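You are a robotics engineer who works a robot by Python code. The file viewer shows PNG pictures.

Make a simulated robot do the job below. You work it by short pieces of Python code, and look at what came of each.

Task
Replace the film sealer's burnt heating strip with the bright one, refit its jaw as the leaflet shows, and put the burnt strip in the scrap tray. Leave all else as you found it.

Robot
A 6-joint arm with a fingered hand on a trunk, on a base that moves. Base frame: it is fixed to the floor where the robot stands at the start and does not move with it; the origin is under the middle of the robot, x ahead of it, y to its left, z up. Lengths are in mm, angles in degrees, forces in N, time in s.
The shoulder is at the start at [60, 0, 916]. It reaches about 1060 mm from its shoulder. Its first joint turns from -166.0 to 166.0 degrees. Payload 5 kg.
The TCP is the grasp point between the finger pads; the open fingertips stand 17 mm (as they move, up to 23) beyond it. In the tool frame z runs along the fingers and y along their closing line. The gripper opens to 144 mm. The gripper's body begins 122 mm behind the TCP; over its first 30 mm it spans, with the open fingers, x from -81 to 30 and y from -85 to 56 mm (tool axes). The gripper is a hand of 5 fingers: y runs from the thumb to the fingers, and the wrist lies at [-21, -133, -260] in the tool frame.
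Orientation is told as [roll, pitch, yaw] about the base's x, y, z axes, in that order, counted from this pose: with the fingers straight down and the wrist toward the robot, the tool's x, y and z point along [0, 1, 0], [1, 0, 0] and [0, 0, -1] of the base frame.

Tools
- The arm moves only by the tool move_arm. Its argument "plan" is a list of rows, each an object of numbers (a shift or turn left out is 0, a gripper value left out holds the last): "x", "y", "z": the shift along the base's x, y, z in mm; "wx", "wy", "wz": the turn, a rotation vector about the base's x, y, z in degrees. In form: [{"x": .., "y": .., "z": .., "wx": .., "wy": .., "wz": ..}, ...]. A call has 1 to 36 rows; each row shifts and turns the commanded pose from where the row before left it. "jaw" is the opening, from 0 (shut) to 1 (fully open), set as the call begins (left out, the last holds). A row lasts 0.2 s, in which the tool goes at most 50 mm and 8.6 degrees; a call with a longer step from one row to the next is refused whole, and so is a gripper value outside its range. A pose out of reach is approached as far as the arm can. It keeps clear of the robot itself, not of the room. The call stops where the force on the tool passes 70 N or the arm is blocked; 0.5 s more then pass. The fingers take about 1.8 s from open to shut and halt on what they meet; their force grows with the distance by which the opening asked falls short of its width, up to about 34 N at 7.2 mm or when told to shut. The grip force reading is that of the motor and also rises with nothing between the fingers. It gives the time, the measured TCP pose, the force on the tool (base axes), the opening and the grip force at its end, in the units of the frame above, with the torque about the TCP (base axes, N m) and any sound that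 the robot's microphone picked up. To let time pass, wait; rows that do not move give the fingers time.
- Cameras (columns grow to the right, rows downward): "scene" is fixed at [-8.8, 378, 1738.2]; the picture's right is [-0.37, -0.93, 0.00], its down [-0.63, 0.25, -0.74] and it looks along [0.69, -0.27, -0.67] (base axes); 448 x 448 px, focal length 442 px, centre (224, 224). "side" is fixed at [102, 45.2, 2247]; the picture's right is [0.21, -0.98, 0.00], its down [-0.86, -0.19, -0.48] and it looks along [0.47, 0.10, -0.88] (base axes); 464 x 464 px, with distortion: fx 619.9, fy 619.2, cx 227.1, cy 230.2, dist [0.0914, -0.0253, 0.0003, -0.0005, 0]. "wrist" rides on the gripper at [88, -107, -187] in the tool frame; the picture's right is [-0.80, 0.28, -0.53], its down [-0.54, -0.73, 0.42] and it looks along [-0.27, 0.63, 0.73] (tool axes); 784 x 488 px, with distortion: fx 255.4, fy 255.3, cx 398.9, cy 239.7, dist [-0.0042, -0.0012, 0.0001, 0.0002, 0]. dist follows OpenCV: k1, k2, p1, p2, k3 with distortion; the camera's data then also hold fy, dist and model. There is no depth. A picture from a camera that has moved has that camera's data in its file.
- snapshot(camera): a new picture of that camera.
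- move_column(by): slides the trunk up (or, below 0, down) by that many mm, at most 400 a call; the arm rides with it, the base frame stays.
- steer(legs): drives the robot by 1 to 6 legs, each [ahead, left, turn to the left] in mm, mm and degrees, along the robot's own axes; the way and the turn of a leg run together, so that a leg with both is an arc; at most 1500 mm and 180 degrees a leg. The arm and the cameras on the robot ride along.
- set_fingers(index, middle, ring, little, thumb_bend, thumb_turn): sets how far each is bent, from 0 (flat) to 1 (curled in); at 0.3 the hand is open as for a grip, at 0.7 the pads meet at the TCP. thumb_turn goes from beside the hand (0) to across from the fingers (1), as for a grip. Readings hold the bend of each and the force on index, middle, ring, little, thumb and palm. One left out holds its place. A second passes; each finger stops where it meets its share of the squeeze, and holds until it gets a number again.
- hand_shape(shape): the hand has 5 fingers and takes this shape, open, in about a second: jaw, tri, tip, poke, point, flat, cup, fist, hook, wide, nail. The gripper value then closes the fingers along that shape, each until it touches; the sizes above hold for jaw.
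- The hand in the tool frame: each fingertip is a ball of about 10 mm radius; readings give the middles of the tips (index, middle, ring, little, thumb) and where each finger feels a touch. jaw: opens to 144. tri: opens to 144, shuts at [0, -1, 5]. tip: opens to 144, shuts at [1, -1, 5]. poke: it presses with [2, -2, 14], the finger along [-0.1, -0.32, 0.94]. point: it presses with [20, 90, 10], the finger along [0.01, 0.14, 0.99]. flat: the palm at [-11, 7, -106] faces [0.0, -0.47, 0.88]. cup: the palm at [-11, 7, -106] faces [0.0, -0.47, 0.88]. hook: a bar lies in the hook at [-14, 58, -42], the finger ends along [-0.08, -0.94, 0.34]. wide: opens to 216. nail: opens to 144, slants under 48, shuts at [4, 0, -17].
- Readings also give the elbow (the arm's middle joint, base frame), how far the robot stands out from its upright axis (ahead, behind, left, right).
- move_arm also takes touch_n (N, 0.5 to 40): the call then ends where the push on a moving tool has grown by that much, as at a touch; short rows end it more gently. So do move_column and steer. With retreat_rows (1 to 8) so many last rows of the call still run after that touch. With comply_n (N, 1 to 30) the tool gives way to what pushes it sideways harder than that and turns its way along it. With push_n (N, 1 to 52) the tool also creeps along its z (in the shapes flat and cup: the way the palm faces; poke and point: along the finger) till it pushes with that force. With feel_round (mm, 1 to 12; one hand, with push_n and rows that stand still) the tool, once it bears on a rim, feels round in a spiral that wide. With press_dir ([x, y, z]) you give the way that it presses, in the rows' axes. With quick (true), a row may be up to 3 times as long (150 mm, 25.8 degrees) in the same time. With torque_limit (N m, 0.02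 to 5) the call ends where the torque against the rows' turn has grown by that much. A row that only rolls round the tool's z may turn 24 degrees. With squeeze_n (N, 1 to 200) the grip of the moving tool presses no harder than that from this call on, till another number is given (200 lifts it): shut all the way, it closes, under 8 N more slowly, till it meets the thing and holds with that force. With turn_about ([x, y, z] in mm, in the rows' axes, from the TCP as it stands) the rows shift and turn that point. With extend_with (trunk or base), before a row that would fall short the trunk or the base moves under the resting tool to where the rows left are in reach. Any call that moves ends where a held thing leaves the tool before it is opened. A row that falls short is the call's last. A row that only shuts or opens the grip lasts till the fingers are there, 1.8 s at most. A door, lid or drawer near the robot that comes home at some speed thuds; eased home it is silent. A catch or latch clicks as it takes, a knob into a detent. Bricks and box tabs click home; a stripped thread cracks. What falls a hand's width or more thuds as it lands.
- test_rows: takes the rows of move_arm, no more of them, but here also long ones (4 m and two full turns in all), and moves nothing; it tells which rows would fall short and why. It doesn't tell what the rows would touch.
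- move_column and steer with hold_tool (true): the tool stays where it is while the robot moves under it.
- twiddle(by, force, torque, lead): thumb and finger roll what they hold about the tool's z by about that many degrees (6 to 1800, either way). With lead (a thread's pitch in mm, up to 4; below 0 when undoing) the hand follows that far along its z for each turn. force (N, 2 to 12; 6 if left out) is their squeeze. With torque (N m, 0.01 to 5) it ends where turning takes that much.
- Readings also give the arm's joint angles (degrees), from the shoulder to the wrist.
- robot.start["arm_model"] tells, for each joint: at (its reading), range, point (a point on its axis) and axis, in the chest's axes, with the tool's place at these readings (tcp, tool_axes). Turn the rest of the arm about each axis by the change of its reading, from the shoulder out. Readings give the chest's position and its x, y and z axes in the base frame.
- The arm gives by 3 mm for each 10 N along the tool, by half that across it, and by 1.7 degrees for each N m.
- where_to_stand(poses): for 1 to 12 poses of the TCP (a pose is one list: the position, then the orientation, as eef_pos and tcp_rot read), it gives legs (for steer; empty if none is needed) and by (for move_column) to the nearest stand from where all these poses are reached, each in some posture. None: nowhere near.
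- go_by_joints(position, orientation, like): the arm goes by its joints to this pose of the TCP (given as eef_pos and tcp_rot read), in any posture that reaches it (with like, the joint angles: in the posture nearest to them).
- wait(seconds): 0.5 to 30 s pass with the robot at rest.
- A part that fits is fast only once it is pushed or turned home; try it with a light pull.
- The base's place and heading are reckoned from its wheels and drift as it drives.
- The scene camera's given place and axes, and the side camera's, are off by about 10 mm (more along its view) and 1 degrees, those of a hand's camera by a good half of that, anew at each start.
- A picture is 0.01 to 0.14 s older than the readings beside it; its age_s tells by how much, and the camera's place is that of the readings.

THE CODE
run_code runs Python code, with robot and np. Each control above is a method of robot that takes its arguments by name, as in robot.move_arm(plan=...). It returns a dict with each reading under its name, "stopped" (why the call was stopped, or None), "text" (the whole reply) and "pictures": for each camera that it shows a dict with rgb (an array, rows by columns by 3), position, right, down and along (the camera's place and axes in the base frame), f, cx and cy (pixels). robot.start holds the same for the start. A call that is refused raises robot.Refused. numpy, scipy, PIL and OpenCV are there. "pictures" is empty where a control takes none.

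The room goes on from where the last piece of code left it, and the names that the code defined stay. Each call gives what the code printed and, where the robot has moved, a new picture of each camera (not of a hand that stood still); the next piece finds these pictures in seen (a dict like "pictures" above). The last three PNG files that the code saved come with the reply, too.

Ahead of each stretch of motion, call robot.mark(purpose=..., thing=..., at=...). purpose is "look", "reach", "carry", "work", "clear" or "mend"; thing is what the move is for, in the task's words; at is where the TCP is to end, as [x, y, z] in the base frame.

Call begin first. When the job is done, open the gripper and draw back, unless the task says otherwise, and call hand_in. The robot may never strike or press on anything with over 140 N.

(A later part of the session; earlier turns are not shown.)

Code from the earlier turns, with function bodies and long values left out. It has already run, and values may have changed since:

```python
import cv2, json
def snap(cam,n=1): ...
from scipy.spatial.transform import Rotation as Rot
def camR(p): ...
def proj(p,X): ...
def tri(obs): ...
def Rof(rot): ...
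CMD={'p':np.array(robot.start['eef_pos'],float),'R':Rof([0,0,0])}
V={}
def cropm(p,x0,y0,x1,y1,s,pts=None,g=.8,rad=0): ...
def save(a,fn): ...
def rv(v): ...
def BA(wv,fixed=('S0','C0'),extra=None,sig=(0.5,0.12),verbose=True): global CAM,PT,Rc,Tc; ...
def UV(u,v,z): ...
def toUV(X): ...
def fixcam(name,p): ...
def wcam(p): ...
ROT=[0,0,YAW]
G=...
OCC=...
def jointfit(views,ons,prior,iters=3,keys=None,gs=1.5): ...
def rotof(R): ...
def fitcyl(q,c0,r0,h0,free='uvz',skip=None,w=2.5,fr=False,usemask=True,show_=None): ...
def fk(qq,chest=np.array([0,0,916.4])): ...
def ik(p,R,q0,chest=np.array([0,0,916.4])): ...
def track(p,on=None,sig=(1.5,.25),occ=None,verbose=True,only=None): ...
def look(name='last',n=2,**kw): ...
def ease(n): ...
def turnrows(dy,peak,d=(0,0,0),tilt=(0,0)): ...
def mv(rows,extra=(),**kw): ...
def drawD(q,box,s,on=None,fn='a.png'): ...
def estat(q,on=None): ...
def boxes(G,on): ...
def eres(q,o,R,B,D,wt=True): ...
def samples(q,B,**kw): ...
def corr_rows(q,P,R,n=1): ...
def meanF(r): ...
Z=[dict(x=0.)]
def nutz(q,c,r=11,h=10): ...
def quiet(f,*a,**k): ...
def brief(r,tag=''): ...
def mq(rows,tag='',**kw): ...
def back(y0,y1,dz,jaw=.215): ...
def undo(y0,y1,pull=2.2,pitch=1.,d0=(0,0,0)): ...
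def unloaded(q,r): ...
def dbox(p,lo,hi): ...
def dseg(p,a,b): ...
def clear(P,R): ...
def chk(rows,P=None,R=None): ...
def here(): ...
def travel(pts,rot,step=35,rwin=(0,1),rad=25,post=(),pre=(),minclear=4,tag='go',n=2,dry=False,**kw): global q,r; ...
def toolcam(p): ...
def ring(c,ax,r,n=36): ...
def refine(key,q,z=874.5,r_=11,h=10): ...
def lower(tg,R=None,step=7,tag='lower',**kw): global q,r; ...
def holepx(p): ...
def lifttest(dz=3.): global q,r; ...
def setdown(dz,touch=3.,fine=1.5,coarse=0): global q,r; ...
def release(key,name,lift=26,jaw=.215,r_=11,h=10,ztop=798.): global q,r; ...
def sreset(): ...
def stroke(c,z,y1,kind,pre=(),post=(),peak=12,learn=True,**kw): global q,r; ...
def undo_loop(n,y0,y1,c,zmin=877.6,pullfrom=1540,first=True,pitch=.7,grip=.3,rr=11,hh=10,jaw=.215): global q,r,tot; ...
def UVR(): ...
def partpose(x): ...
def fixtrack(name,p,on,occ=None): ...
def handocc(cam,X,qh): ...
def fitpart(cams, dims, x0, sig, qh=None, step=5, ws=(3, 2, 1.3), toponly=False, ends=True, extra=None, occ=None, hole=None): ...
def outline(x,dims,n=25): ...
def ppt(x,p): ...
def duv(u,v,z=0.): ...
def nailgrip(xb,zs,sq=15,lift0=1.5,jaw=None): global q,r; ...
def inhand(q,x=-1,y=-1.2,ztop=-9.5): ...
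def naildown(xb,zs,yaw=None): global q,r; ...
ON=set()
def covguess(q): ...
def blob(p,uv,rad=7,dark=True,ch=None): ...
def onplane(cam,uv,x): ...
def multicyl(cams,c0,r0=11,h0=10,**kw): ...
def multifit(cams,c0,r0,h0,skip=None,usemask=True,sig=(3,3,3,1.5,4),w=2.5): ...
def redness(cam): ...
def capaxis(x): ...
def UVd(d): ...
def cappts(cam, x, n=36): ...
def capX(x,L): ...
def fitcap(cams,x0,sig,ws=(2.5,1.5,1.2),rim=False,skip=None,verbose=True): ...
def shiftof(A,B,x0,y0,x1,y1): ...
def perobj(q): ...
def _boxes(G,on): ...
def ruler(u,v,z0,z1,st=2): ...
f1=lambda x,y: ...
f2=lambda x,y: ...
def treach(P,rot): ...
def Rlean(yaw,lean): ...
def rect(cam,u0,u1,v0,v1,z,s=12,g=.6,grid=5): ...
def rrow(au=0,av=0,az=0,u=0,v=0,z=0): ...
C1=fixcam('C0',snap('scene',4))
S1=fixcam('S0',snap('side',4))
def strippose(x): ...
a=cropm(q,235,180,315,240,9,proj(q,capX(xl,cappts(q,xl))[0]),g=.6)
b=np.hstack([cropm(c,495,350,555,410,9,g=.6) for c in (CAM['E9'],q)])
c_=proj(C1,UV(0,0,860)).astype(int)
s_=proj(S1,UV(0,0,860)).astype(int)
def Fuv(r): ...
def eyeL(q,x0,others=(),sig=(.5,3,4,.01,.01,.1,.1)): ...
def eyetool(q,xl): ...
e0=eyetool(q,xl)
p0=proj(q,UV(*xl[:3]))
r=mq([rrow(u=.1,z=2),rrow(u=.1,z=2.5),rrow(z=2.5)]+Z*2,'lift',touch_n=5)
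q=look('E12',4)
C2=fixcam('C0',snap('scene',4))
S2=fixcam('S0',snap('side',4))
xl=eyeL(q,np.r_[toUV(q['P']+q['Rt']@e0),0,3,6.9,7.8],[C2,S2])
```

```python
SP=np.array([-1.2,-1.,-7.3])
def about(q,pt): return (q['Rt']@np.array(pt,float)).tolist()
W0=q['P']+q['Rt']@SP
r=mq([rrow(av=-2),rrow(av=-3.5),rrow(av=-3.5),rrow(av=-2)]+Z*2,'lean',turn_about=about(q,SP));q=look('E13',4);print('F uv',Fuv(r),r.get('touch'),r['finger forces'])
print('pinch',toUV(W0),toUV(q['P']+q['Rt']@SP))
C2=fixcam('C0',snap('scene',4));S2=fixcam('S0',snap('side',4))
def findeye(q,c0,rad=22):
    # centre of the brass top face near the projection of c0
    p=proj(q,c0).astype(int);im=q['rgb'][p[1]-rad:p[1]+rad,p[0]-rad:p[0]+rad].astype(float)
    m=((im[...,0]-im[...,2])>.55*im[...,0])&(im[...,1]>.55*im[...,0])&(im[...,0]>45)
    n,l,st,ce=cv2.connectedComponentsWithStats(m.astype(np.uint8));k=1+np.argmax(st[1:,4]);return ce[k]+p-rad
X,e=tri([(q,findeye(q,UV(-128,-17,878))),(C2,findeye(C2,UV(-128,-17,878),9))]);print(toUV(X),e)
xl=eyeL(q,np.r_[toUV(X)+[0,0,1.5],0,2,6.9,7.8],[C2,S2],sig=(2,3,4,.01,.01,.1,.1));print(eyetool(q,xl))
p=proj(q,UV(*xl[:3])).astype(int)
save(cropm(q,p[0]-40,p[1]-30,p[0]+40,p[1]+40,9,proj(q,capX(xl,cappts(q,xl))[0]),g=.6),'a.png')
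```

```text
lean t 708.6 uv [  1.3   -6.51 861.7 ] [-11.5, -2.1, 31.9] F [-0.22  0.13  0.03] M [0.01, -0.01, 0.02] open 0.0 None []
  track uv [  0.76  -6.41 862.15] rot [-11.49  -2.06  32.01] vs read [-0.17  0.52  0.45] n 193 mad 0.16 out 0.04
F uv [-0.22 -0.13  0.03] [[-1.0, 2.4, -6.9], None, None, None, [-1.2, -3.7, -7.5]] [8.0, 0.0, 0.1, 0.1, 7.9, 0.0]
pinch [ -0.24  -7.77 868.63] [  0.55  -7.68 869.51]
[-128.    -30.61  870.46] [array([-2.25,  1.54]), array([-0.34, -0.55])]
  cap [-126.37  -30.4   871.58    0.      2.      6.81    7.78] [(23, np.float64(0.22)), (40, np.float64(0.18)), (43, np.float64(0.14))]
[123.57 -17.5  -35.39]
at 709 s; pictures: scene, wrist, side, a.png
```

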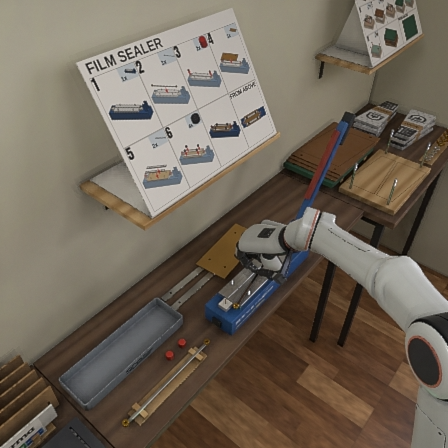

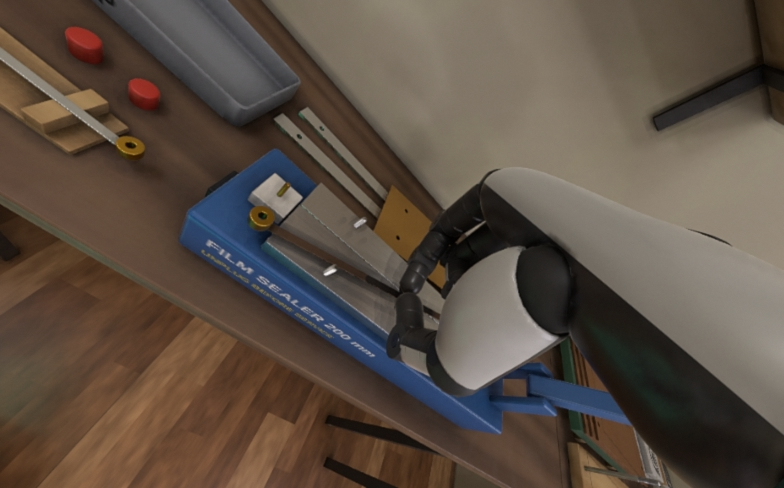

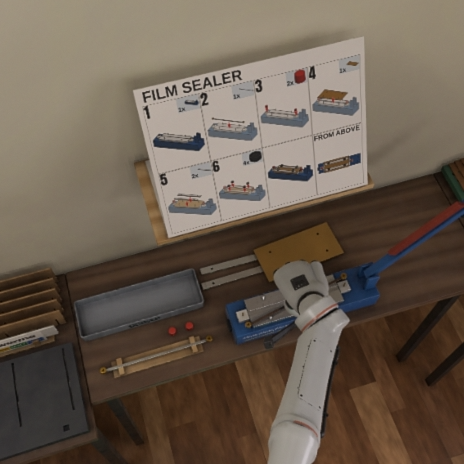

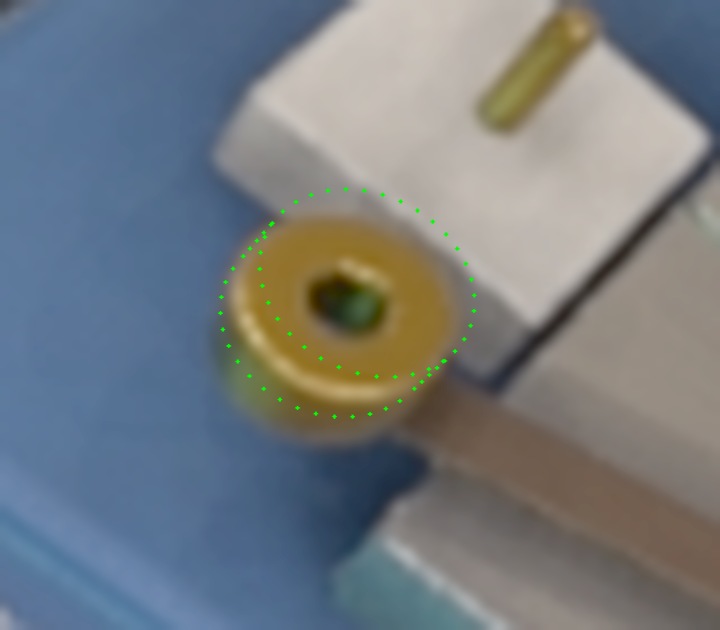

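```python
xl=eyeL(q,[-127,-32,868,0,0,6.9,7.8],[C2,S2],sig=(2,3,4,3,3,.1,.1));print(eyetool(q,xl))
c_=proj(C2,UV(0,0,860)).astype(int);s_=proj(S2,UV(0,0,860)).astype(int)
save(np.vstack([cropm(C2,c_[0]-60,c_[1]-45,c_[0]+70,c_[1]+45,9,g=.7),cropm(S2,s_[0]-65,s_[1]-35,s_[0]+65,s_[1]+35,9,g=.7)]),'b.png')
save(cropm(q,230,180,450,330,6,proj(q,capX(xl,cappts(q,xl))[0]),g=.6),'a.png')
```

```text
cap [-126.57  -30.44  867.      4.69   -4.36    6.79    7.78] [(43, np.float64(0.09)), (48, np.float64(0.3)), (51, np.float64(0.32))]
[124.67 -17.69 -30.95]
at 709 s; pictures: b.png, a.png
```

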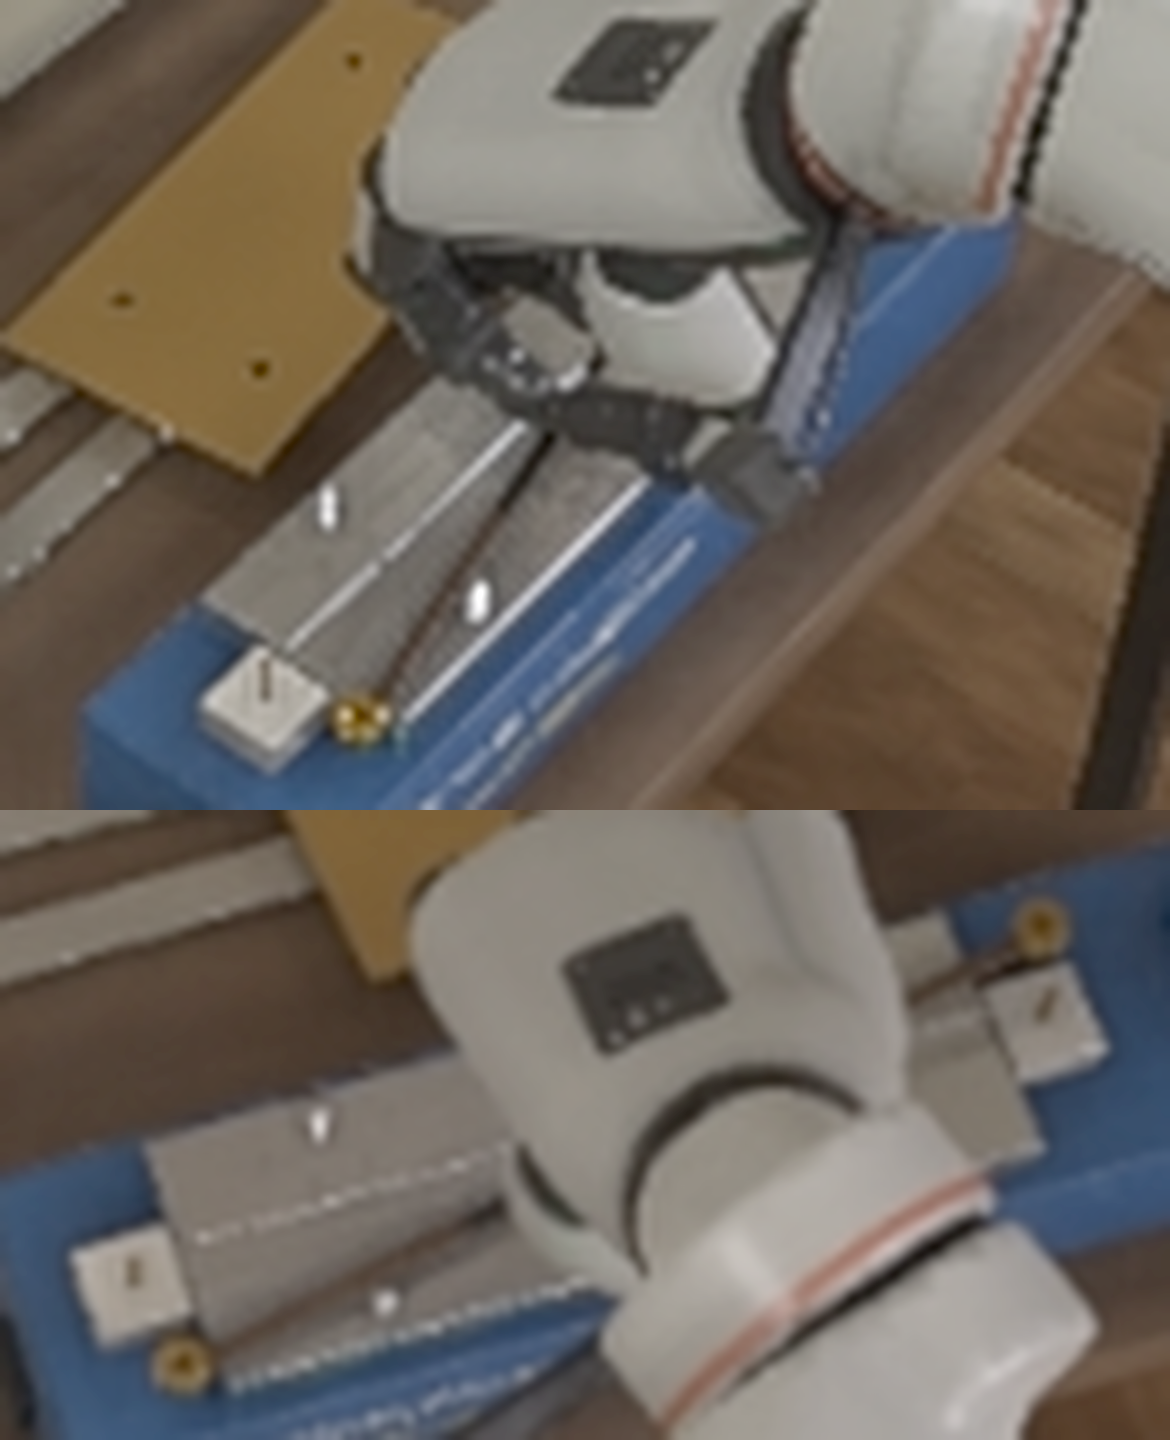

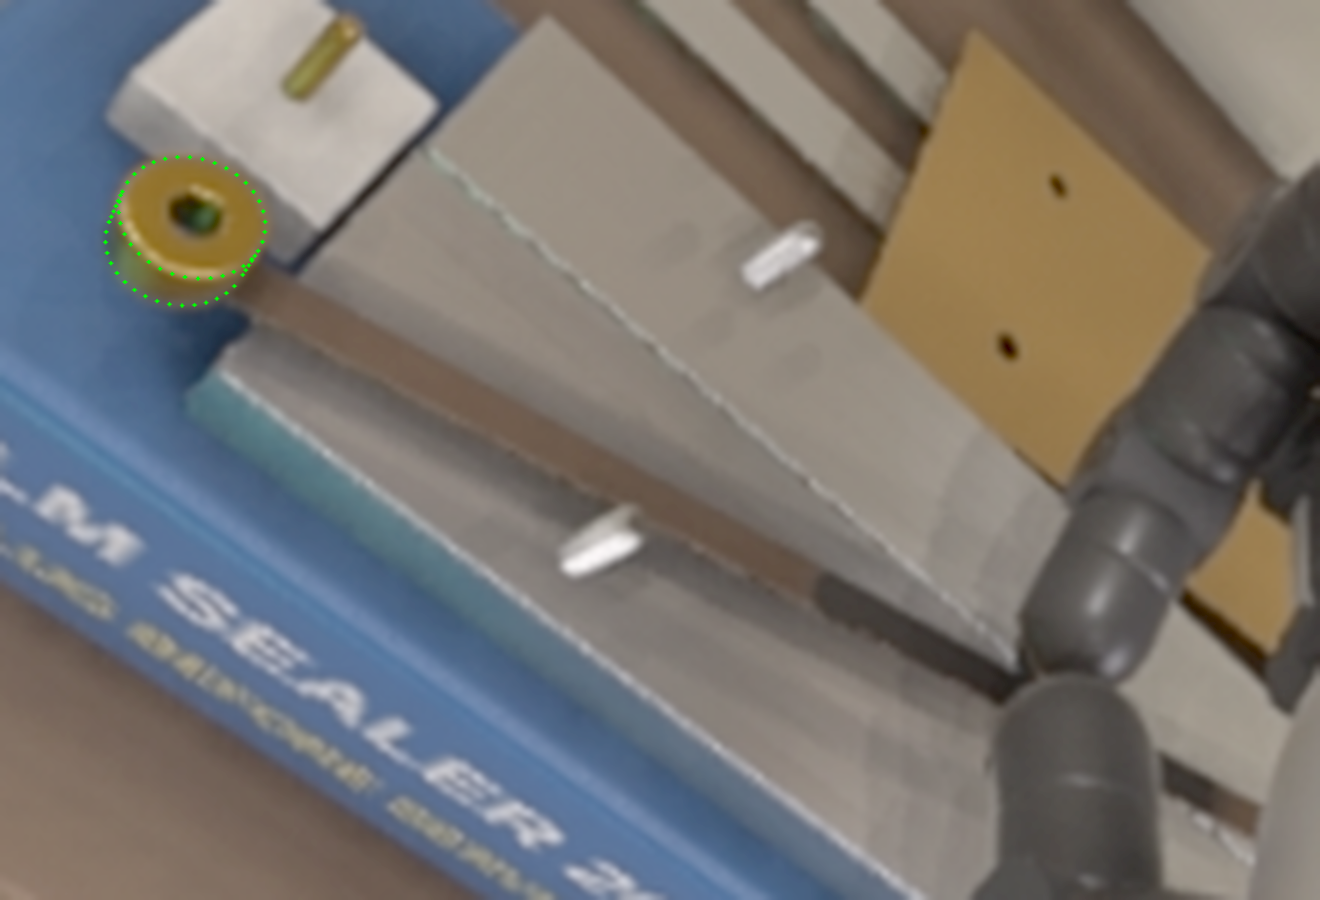

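```python
def stripin(q,xl):
    # strip's middle and its axis (left to right) in the tool frame
    eb=(UV(*xl[:3])-7.4*capaxis(xl)-q['P'])@q['Rt'];ax=SP+[0,.3,0]-eb;ax/=np.linalg.norm(ax);return eb+130*ax,ax
def Rfor(ax,roll=0,pitch=0,yaw=0):
    # hand rotation that puts the tool-frame axis ax along u (then pitch about v, yaw about z), rolled about u
    R0=Rof(ROT);a=R0@ax;t=UVd([1,0,0]);w_=np.cross(a,t);w_=w_/max(1e-9,np.linalg.norm(w_))*np.degrees(np.arccos(np.clip(a@t,-1,1)))
    return rv(UVd([0,0,yaw]))@rv(UVd([0,pitch,0]))@rv(UVd([roll,0,0]))@rv(w_)@R0
sc,sa=stripin(q,xl);print(sc,sa)
RT=Rfor(sa,roll=-10);print(rotof(RT))
tgt=UV(-359.5,126,832)-RT@sc
travel([q['P']+[0,0,45],UV(-120,40,912),UV(-345,120,900),tgt],RT,step=32,rad=45,minclear=6,rwin=(.05,.7),n=3)
print(r['finger forces'],r.get('touch'))
C2=fixcam('C0',snap('scene',4));S2=fixcam('S0',snap('side',4))
ends=np.array([q['P']+q['Rt']@(sc+s_*130*sa) for s_ in(-1,1)])
c_=proj(C2,UV(-360,124,810)).astype(int);s_=proj(S2,UV(-360,124,810)).astype(int)
save(np.vstack([cropm(C2,c_[0]-70,c_[1]-60,c_[0]+80,c_[1]+60,7,proj(C2,ends),g=.7),cropm(S2,s_[0]-75,s_[1]-45,s_[0]+75,s_[1]+40,7,proj(S2,ends),g=.7)]),'b.png')
```

```text
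[-2.29 -0.56 -7.16] [-0.98  0.13  0.13]
[-8.57  9.44 21.71]
rows 23 clear {'shelf': -6, 'leaf': -17, 'sealer': 39, 'jaw': 22, 'tray': 35}
Traceback (most recent call last):
  File "code123", line 12, in <module>
    travel([q['P']+[0,0,45],UV(-120,40,912),UV(-345,120,900),tgt],RT,step=32,rad=45,minclear=6,rwin=(.05,.7),n=3)
    ~~~~~~^^^^^^^^^^^^^^^^^^^^^^^^^^^^^^^^^^^^^^^^^^^^^^^^^^^^^^^^^^^^^^^^^^^^^^^^^^^^^^^^^^^^^^^^^^^^^^^^^^^^^^^
  File "code32", line 27, in travel
    assert all(d>=minclear for d in m.values()),'too close'
           ~~~^^^^^^^^^^^^^^^^^^^^^^^^^^^^^^^^^
AssertionError: too close
at 709 s; pictures: none, as the robot has not moved
```

```python
from scipy.spatial.transform import Slerp
def flowrows(wps,step=32,dstep=8,rad=40):
    P=[CMD['p']]+[np.array(w_[0],float) for w_ in wps];Rs=[CMD['R']]+[w_[1] for w_ in wps]
    Q=[P[0]];T=[0.]
    for i in range(1,len(P)-1):
        a,b,c_=P[i-1],P[i],P[i+1];la,lc=np.linalg.norm(b-a),np.linalg.norm(c_-b);r_=min(rad,la*.5,lc*.5)
        p0=b+(a-b)/la*r_;p1=b+(c_-b)/lc*r_;t0,t1=i-r_/la,i+r_/lc
        for t in np.linspace(0,1,9): Q.append((1-t)**2*p0+2*t*(1-t)*b+t*t*p1);T.append((1-t)**2*t0+2*t*(1-t)*i+t*t*t1)
    Q.append(P[-1]);T.append(len(P)-1.);Q=np.array(Q);T=np.array(T);sl_=Slerp(np.arange(len(P)),Rot.from_matrix(np.array(Rs)));RR=sl_(T)
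    ds=np.maximum(np.linalg.norm(np.diff(Q,axis=0),axis=1)/step,np.degrees((RR[1:]*RR[:-1].inv()).magnitude())/dstep)+1e-9;sl=np.r_[0,np.cumsum(ds)]
    n=int(np.ceil(sl[-1]*1.35))+1;tt_=(np.arange(n)+.5)/n;vv=np.minimum(1,np.minimum(tt_,1-tt_)/.25);e=np.r_[0,np.cumsum(vv)]/vv.sum()*sl[-1]
    X=np.array([np.interp(e,sl,Q[:,j]) for j in range(3)]).T;RR=sl_(np.clip(np.interp(e,sl,T),0,len(P)-1));W=(RR[1:]*RR[:-1].inv()).as_rotvec(degrees=True)
    return [dict(zip(('x','y','z','wx','wy','wz'),map(float,np.r_[d,w_]))) for d,w_ in zip(np.diff(X,axis=0),W)]
def flow(wps,step=32,dstep=8,rad=40,minclear=5,pre=(),post=(),n=2,dry=False,tag='flow',**kw):
    global r,q
    here()
    for w_ in pre: CMD['p']=CMD['p']+[w_.get(k,0) for k in 'xyz']
    rows=flowrows(wps,step,dstep,rad);m=chk(rows);print('rows',len(rows),'clear',m)
    if dry: return
    assert all(d>=minclear for d in m.values()),'too close'
    r=mq(list(pre)+rows+list(post),tag,**kw);q=look(n=n);print('      err uv',toUV(q['P'])-toUV(wps[-1][0]));return r
R1_=Rfor(sa,roll=2,yaw=6,pitch=-2);R2_=Rfor(sa,roll=2)
flow([(q['P']+[0,0,42],q['Rt']),(UV(-110,5,908),R2_),(UV(-340,50,900),R2_),(UV(-361,120,875),Rfor(sa,roll=-3)),(tgt,RT)],step=38,n=3)
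print(r['finger forces'],r.get('touch'))
C2=fixcam('C0',snap('scene',4));S2=fixcam('S0',snap('side',4))
ends=np.array([q['P']+q['Rt']@(sc+s_*130*sa) for s_ in(-1,1)])
c_=proj(C2,UV(-360,124,810)).astype(int);s_=proj(S2,UV(-360,124,810)).astype(int)
save(np.vstack([cropm(C2,c_[0]-70,c_[1]-60,c_[0]+80,c_[1]+60,7,proj(C2,ends),g=.7),cropm(S2,s_[0]-75,s_[1]-45,s_[0]+75,s_[1]+40,7,proj(S2,ends),g=.7)]),'b.png')
```

```text
rows 19 clear {'leaf': 19, 'jaw': 23, 'tray': 35}
flow t 713.4 uv [-360.31  126.09  824.3 ] [-8.4, 9.4, 21.6] F [-0.1 -0.3 -0.2] M [0.0, 0.0, -0.02] open 0.0 None []
  track uv [-359.58  126.81  822.26] rot [-8.44  9.05 21.73] vs read [ 0.99 -0.29 -2.04] n 129 mad 0.1 out 0.04
      err uv [ 1.2   1.32 -2.33]
[8.2, 0.0, 0.0, 0.1, 8.1, 0.1] [[-1.4, 0.5, -7.3], None, None, None, [-1.0, -5.5, -6.9]]
at 713 s; pictures: scene, wrist, side, b.png
```

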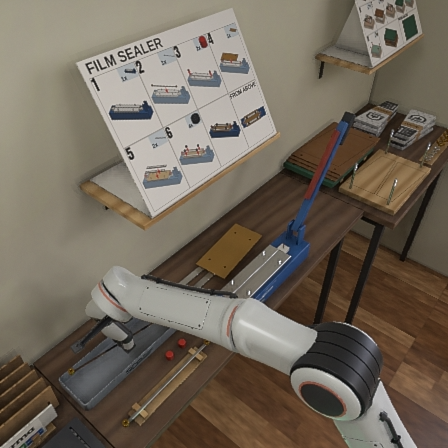

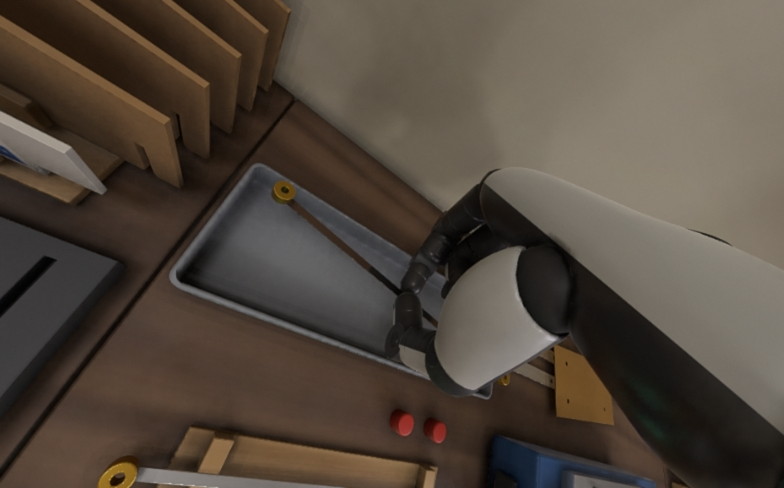

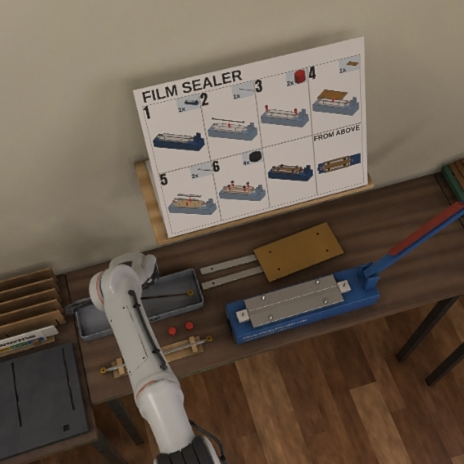

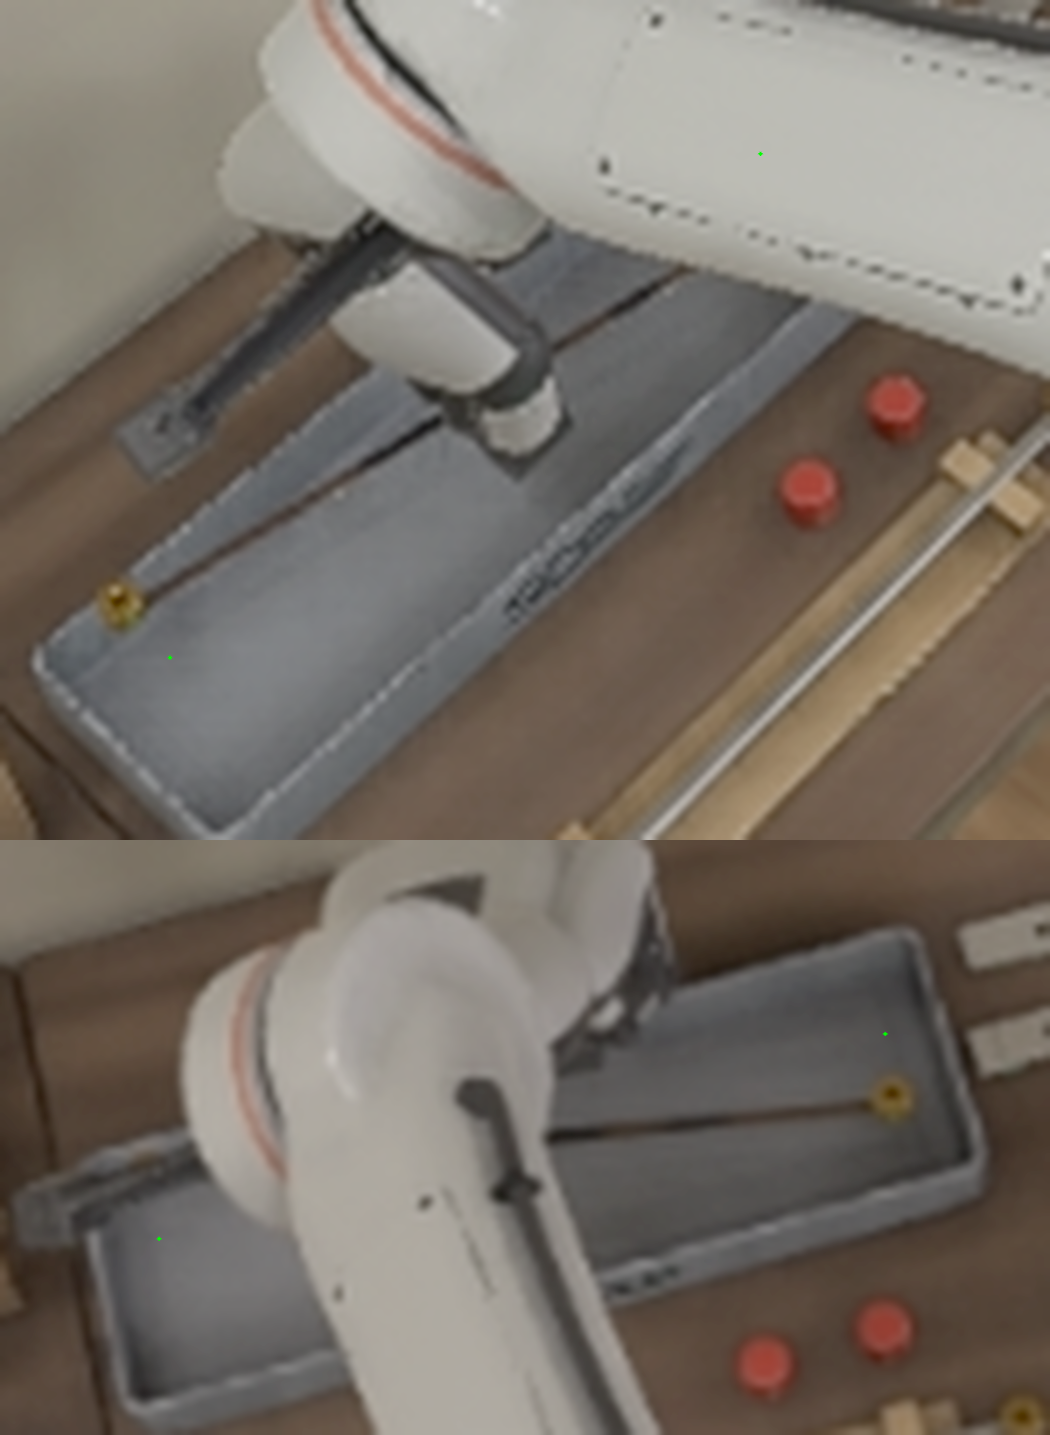

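```python
CAM['T5']=q
X,e=tri([(q,(283.5,190.5)),(C2,(c_[0]-70+120/7-.5,c_[1]-60+603/7-.5))]);print(toUV(X),e)
xl=eyeL(q,np.r_[toUV(X),-8,0,6.9,7.8],[C2],sig=(3,3,4,4,4,.1,.1));print(eyetool(q,xl))
sc,sa=stripin(q,xl);print(sc,sa,np.degrees(np.arctan2(sa[1],-sa[0])),np.degrees(np.arcsin(sa[2])))
ends=np.array([q['P']+q['Rt']@(sc+s_*130*sa) for s_ in(-1,1)]);print(toUV(ends))
print(proj(S2,ends[1]+[0,0,7]),s_[0]-75+892/7-.5,s_[1]-45+(1098-840)/7-.5)
RT=Rfor(sa,roll=-8);print(rotof(RT))
```

```text
[-486.41  155.51  828.42] [array([-0.04, -0.84]), array([0.25, 0.07])]
  cap [-485.93  155.63  829.24   -7.78   -2.05    6.9     7.8 ] [(45, np.float64(0.1)), (47, np.float64(0.5))]
[126.35  10.8  -27.62]
[-1.77 -0.75 -7.24] [-0.99 -0.09  0.1 ] -5.215895097550276 5.7451531542988805
[[-485.67  154.63  821.91]
 [-232.02   99.66  837.51]]
[190.17 291.01] 189.92857142857144 292.35714285714283
[-5.02  8.23 34.49]
at 713 s; pictures: none, as the robot has not moved
```

```python
here()
w1=UV(-359.5,126,820)-RT@sc;w2=UV(-359.5,126,797)-RT@sc
rows=flowrows([(w1,RT),(w2,RT)],step=9,dstep=5,rad=6)+[dict(z=-2)]*4
r=mq(rows,'down',touch_n=2.2);q=look('T6',3);print(r['finger forces'],r.get('touch'),toUV(q['P']+q['Rt']@sc))
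C2=fixcam('C0',snap('scene',4));S2=fixcam('S0',snap('side',4))
save(np.vstack([cropm(C2,c_[0]-70,c_[1]-60,c_[0]+80,c_[1]+60,7,g=.7),cropm(S2,s_[0]-75,s_[1]-45,s_[0]+75,s_[1]+40,7,g=.7)]),'b.png')
```

```text
down t 716.0 uv [-361.61  124.18  793.6 ] [-5.0, 8.6, 34.4] F [0.3 0.1 0.9] M [0.01, -0.04, 0.02] open 0.0 stopped in row 10: the force on the tool changed by as much as was asked; the commanded pose now lies on the row's line, as far along as the tool got ["stopped in row 10: the force on the tool changed by as much as was asked; the commanded pose now lies on the row's line, as far along as the tool got"]
  track uv [-360.71  125.35  792.62] rot [-5.37  8.54 34.45] vs read [ 1.46 -0.22 -0.98] n 48 mad 0.17 out 0.27
[7.7, 0.1, 0.0, 0.0, 7.7, 0.0] [[-0.7, 0.8, -7.1], None, None, None, [-2.8, -4.4, -6.9]] [-359.67  125.79  800.03]
at 716 s; pictures: scene, wrist, side, b.png
```

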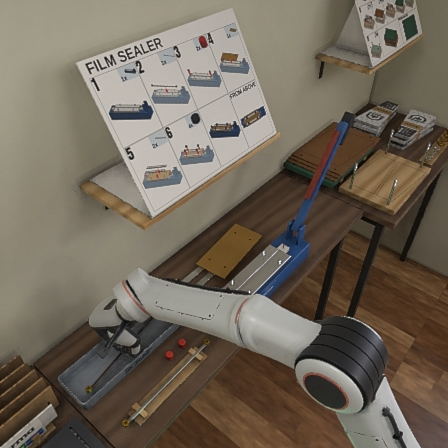

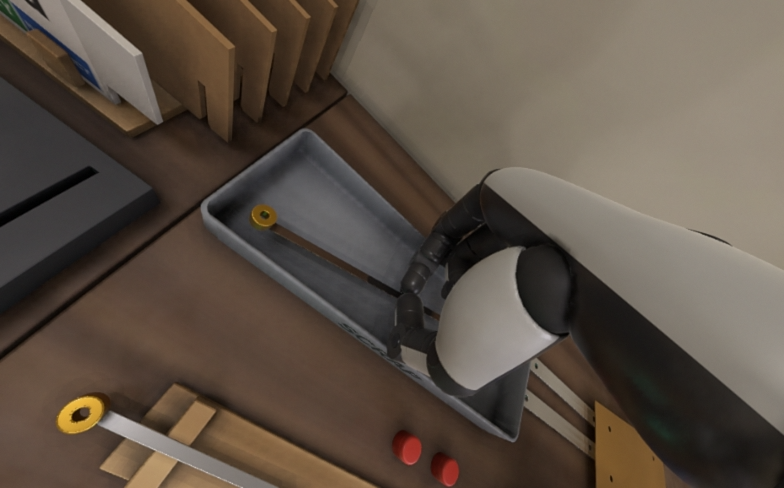

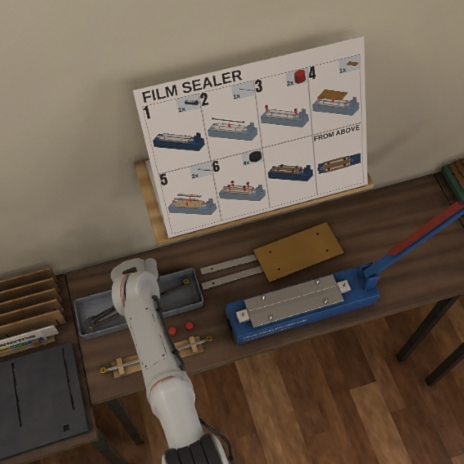

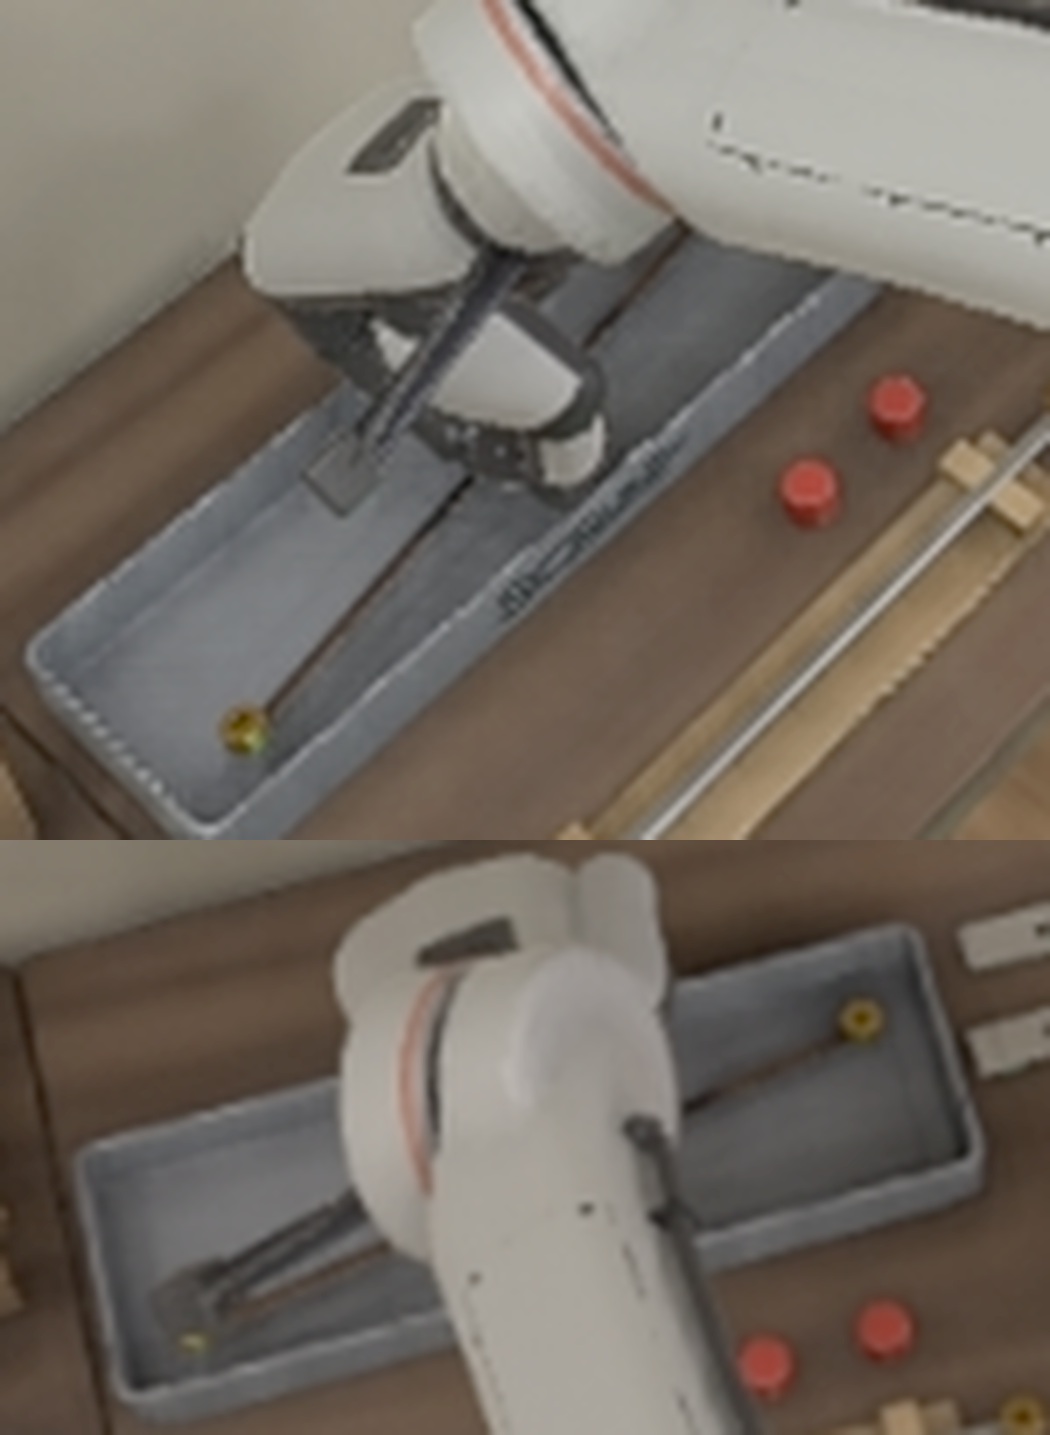

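```python
robot.mark(purpose='clear',thing='burnt heating strip',at=UV(-355,60,865).tolist())
r=mq([dict(z=1.5),dict(z=.8),dict(z=.7),dict(z=4),dict(z=12)],'release',jaw=13/144);q=look('T7',2,verbose=False)
RB=rv(UVd([4.5,0,0]))@Rof(ROT)
robot.mark(purpose='reach',thing='bright heating strip',at=UV(-352,-14,803).tolist())
flow([(UV(-359,120,850),q['Rt']),(UV(-354,40,868),Rof(ROT))],step=35,n=4)
CAM['T8']=q;V['T8']=V['last']
C2=fixcam('C0',snap('scene',4));S2=fixcam('S0',snap('side',4))
print('tray shift px',shiftof(S1,S2,72,290,110,342),shiftof(S1,S2,186,264,199,286))
save(cropm(q,0,60,600,488,2.5,g=.6),'a.png')
```

```text
release t 717.5 uv [-361.03  124.2   811.4 ] [-5.0, 8.7, 34.4] F [0.1 0.4 0. ] M [0.03, 0.01, 0.02] open 13.9 None []
rows 6 clear {'shelf': 19, 'leaf': 15, 'tray': 30}
flow t 719.1 uv [-355.26   39.13  867.1 ] [0.2, -0.5, 29.0] F [-0.1 -0.2  0. ] M [0.02, 0.0, 0.0] open 14.0 None []
  track uv [-353.92   39.52  867.35] rot [ 0.12 -0.52 29.15] vs read [ 1.   -0.98  0.25] n 181 mad 0.19 out 0.15
      err uv [ 0.08 -0.48 -0.65]
tray shift px (array([-0.7 , -2.46], dtype=float32), 0.942) (array([-0.02, -0.45], dtype=float32), 0.763)
at 719 s; pictures: scene, wrist, side, a.png
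```

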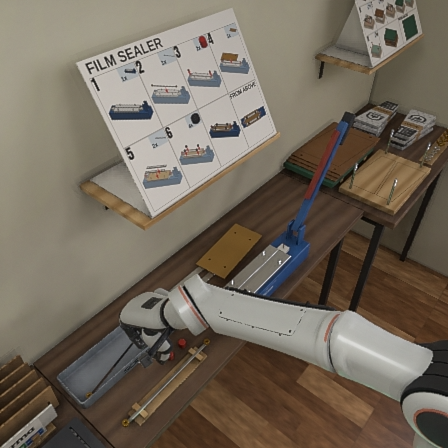

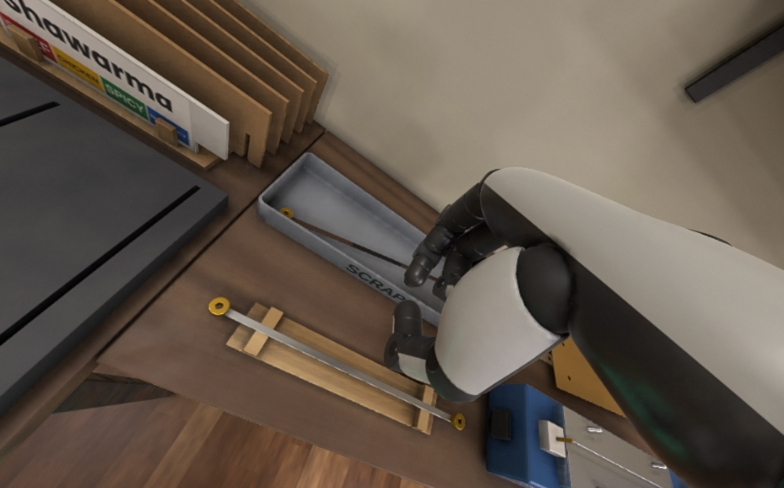

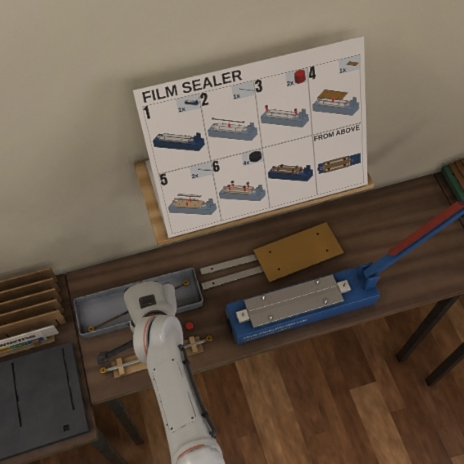

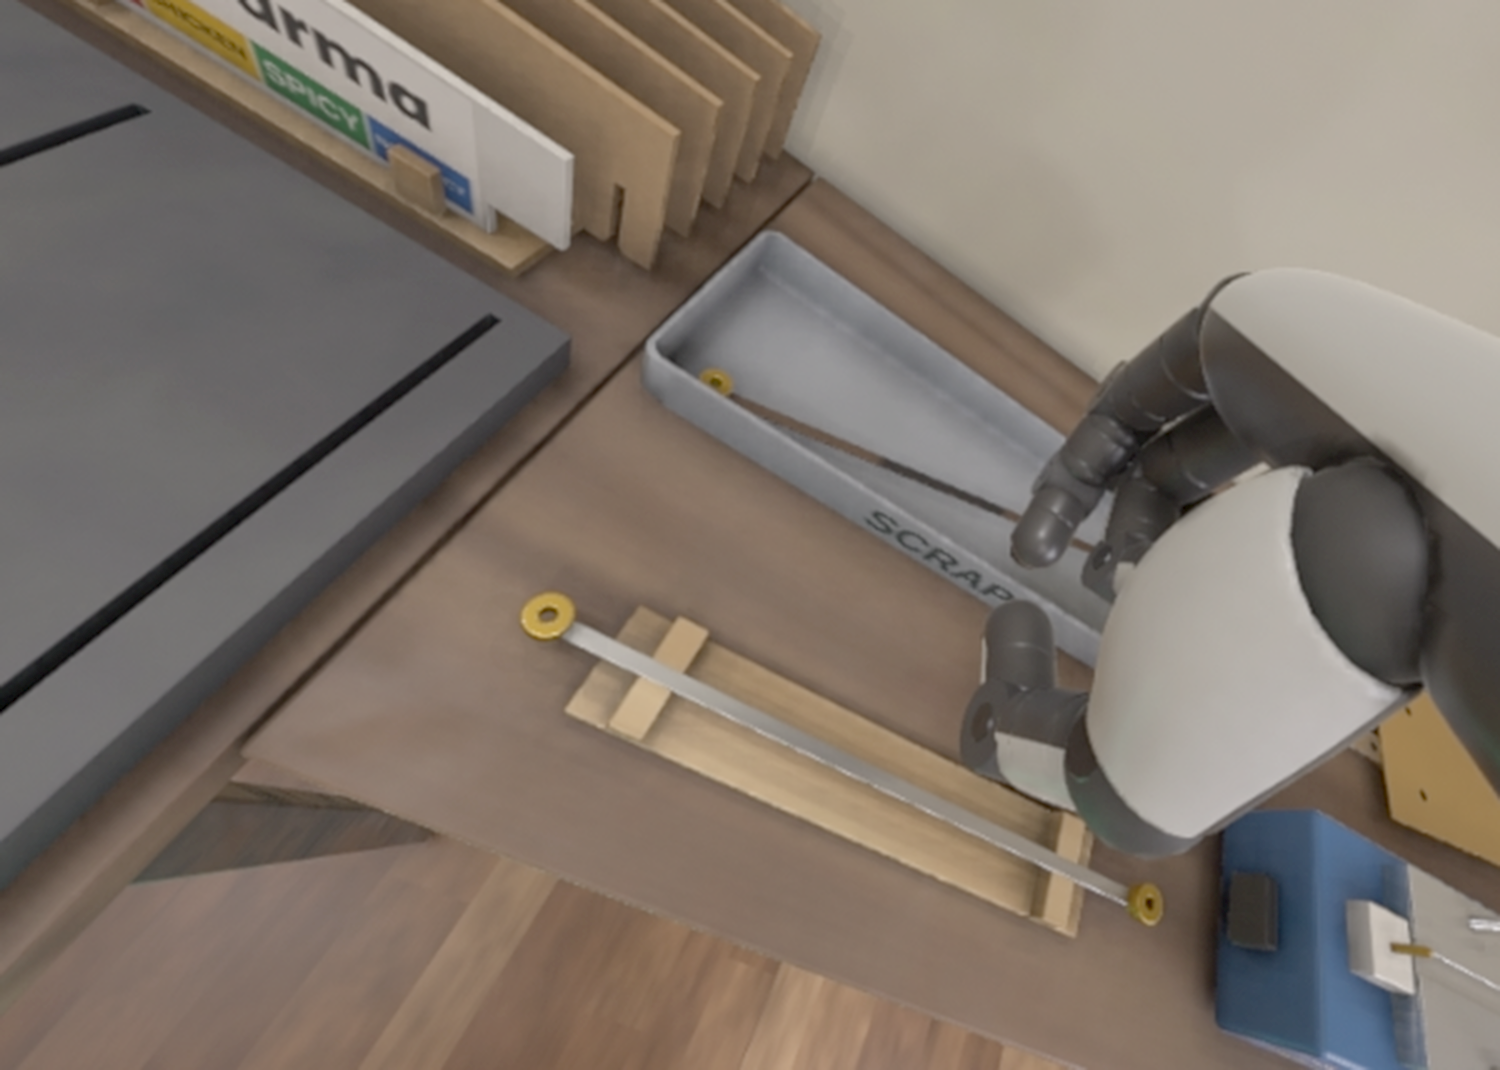

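```python
G_pre=dict(G)
G['tz']=852.6;G['tu0']=-142;G['tu1']=142.3;G['tva']=-12.2;G['tvb']=12.6
G['yth']=-1.0;G['yv0']+=3;G['yv1']+=3
OCC['eyeL']=([-133,-3,849],[-127,3,871]);OCC['eyeR']=([127,-3,849],[133,3,871])
V['T7']=V.get('T7');views=['T8','T7']
prior={v:(wcam(V[v])['position'],camR(wcam(V[v])),(1.2,.25)) for v in views}
jointfit(views,{v:set() for v in views},prior,keys=['yu0','yu1','yv0','yv1','yth'],gs=1.5)
q=track(V['T8']);CAM['T8']=q;B=boxes(G,ON);perobj(q)
q7=track(V['T7']);CAM['T7']=q7
vb=[CAM[k] for k in('T8','T7','stripv1','stripv2','stripv3')]
for c in vb:
    e0=fitcap([c],[-479.5,-14.5,805.5,0,0,6.9,7.8],[2,2,.01,.01,.01,.05,.05],verbose=False)
    try: e1=fitcap([c],[-219.6,-14.5,805.5,0,0,6.9,7.8],[2,2,.01,.01,.01,.05,.05],verbose=False)
    except Exception as ex_: e1=np.zeros(3)
    print(toUV(c['position']),e0[:2],e1[:2])
save(cropm(q7,40,330,300,488,6,g=.6),'a.png')
```

```text
T8 [ 0.19 -0.34  0.61  0.02 -0.09  0.06] 202 mad 0.18
T7 [-0.35  0.66 -0.44  0.04 -0.02  0.05] 54 mad 0.11
{'yu0': -514.06, 'yu1': -209.13, 'yv0': 78.0, 'yv1': 178.55, 'yth': -0.97}
  track uv [-354.86   39.5   867.93] rot [ 0.16 -0.47 29.13] vs read [ 0.51 -0.17  0.83] n 198 mad 0.17 out 0.08
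base 61 -0.1 0.2
jaw 36 0.12 0.13
rest 37 -0.13 0.27
table 25 0.17 0.17
termL 12 -0.16 0.64
tray 27 -0.08 0.12
  track uv [-361.96  124.41  810.96] rot [-4.97  8.6  34.51] vs read [-0.27  0.91 -0.44] n 54 mad 0.1 out 0.02
[-443.83  -64.52 1052.65] [-478.92  -14.78] [-219.36  -14.97]
[-459.62   40.03 1001.23] [-478.74  -13.72] [0. 0.]
[-389.76  -63.73  991.74] [-479.04  -14.63] [-219.05  -14.93]
[-291.71 -100.99  983.9 ] [-480.1  -15.1] [-219.67  -14.94]
[-245.05  -98.85  984.14] [-479.3   -15.04] [-218.16  -14.71]
at 719 s; pictures: a.png
```

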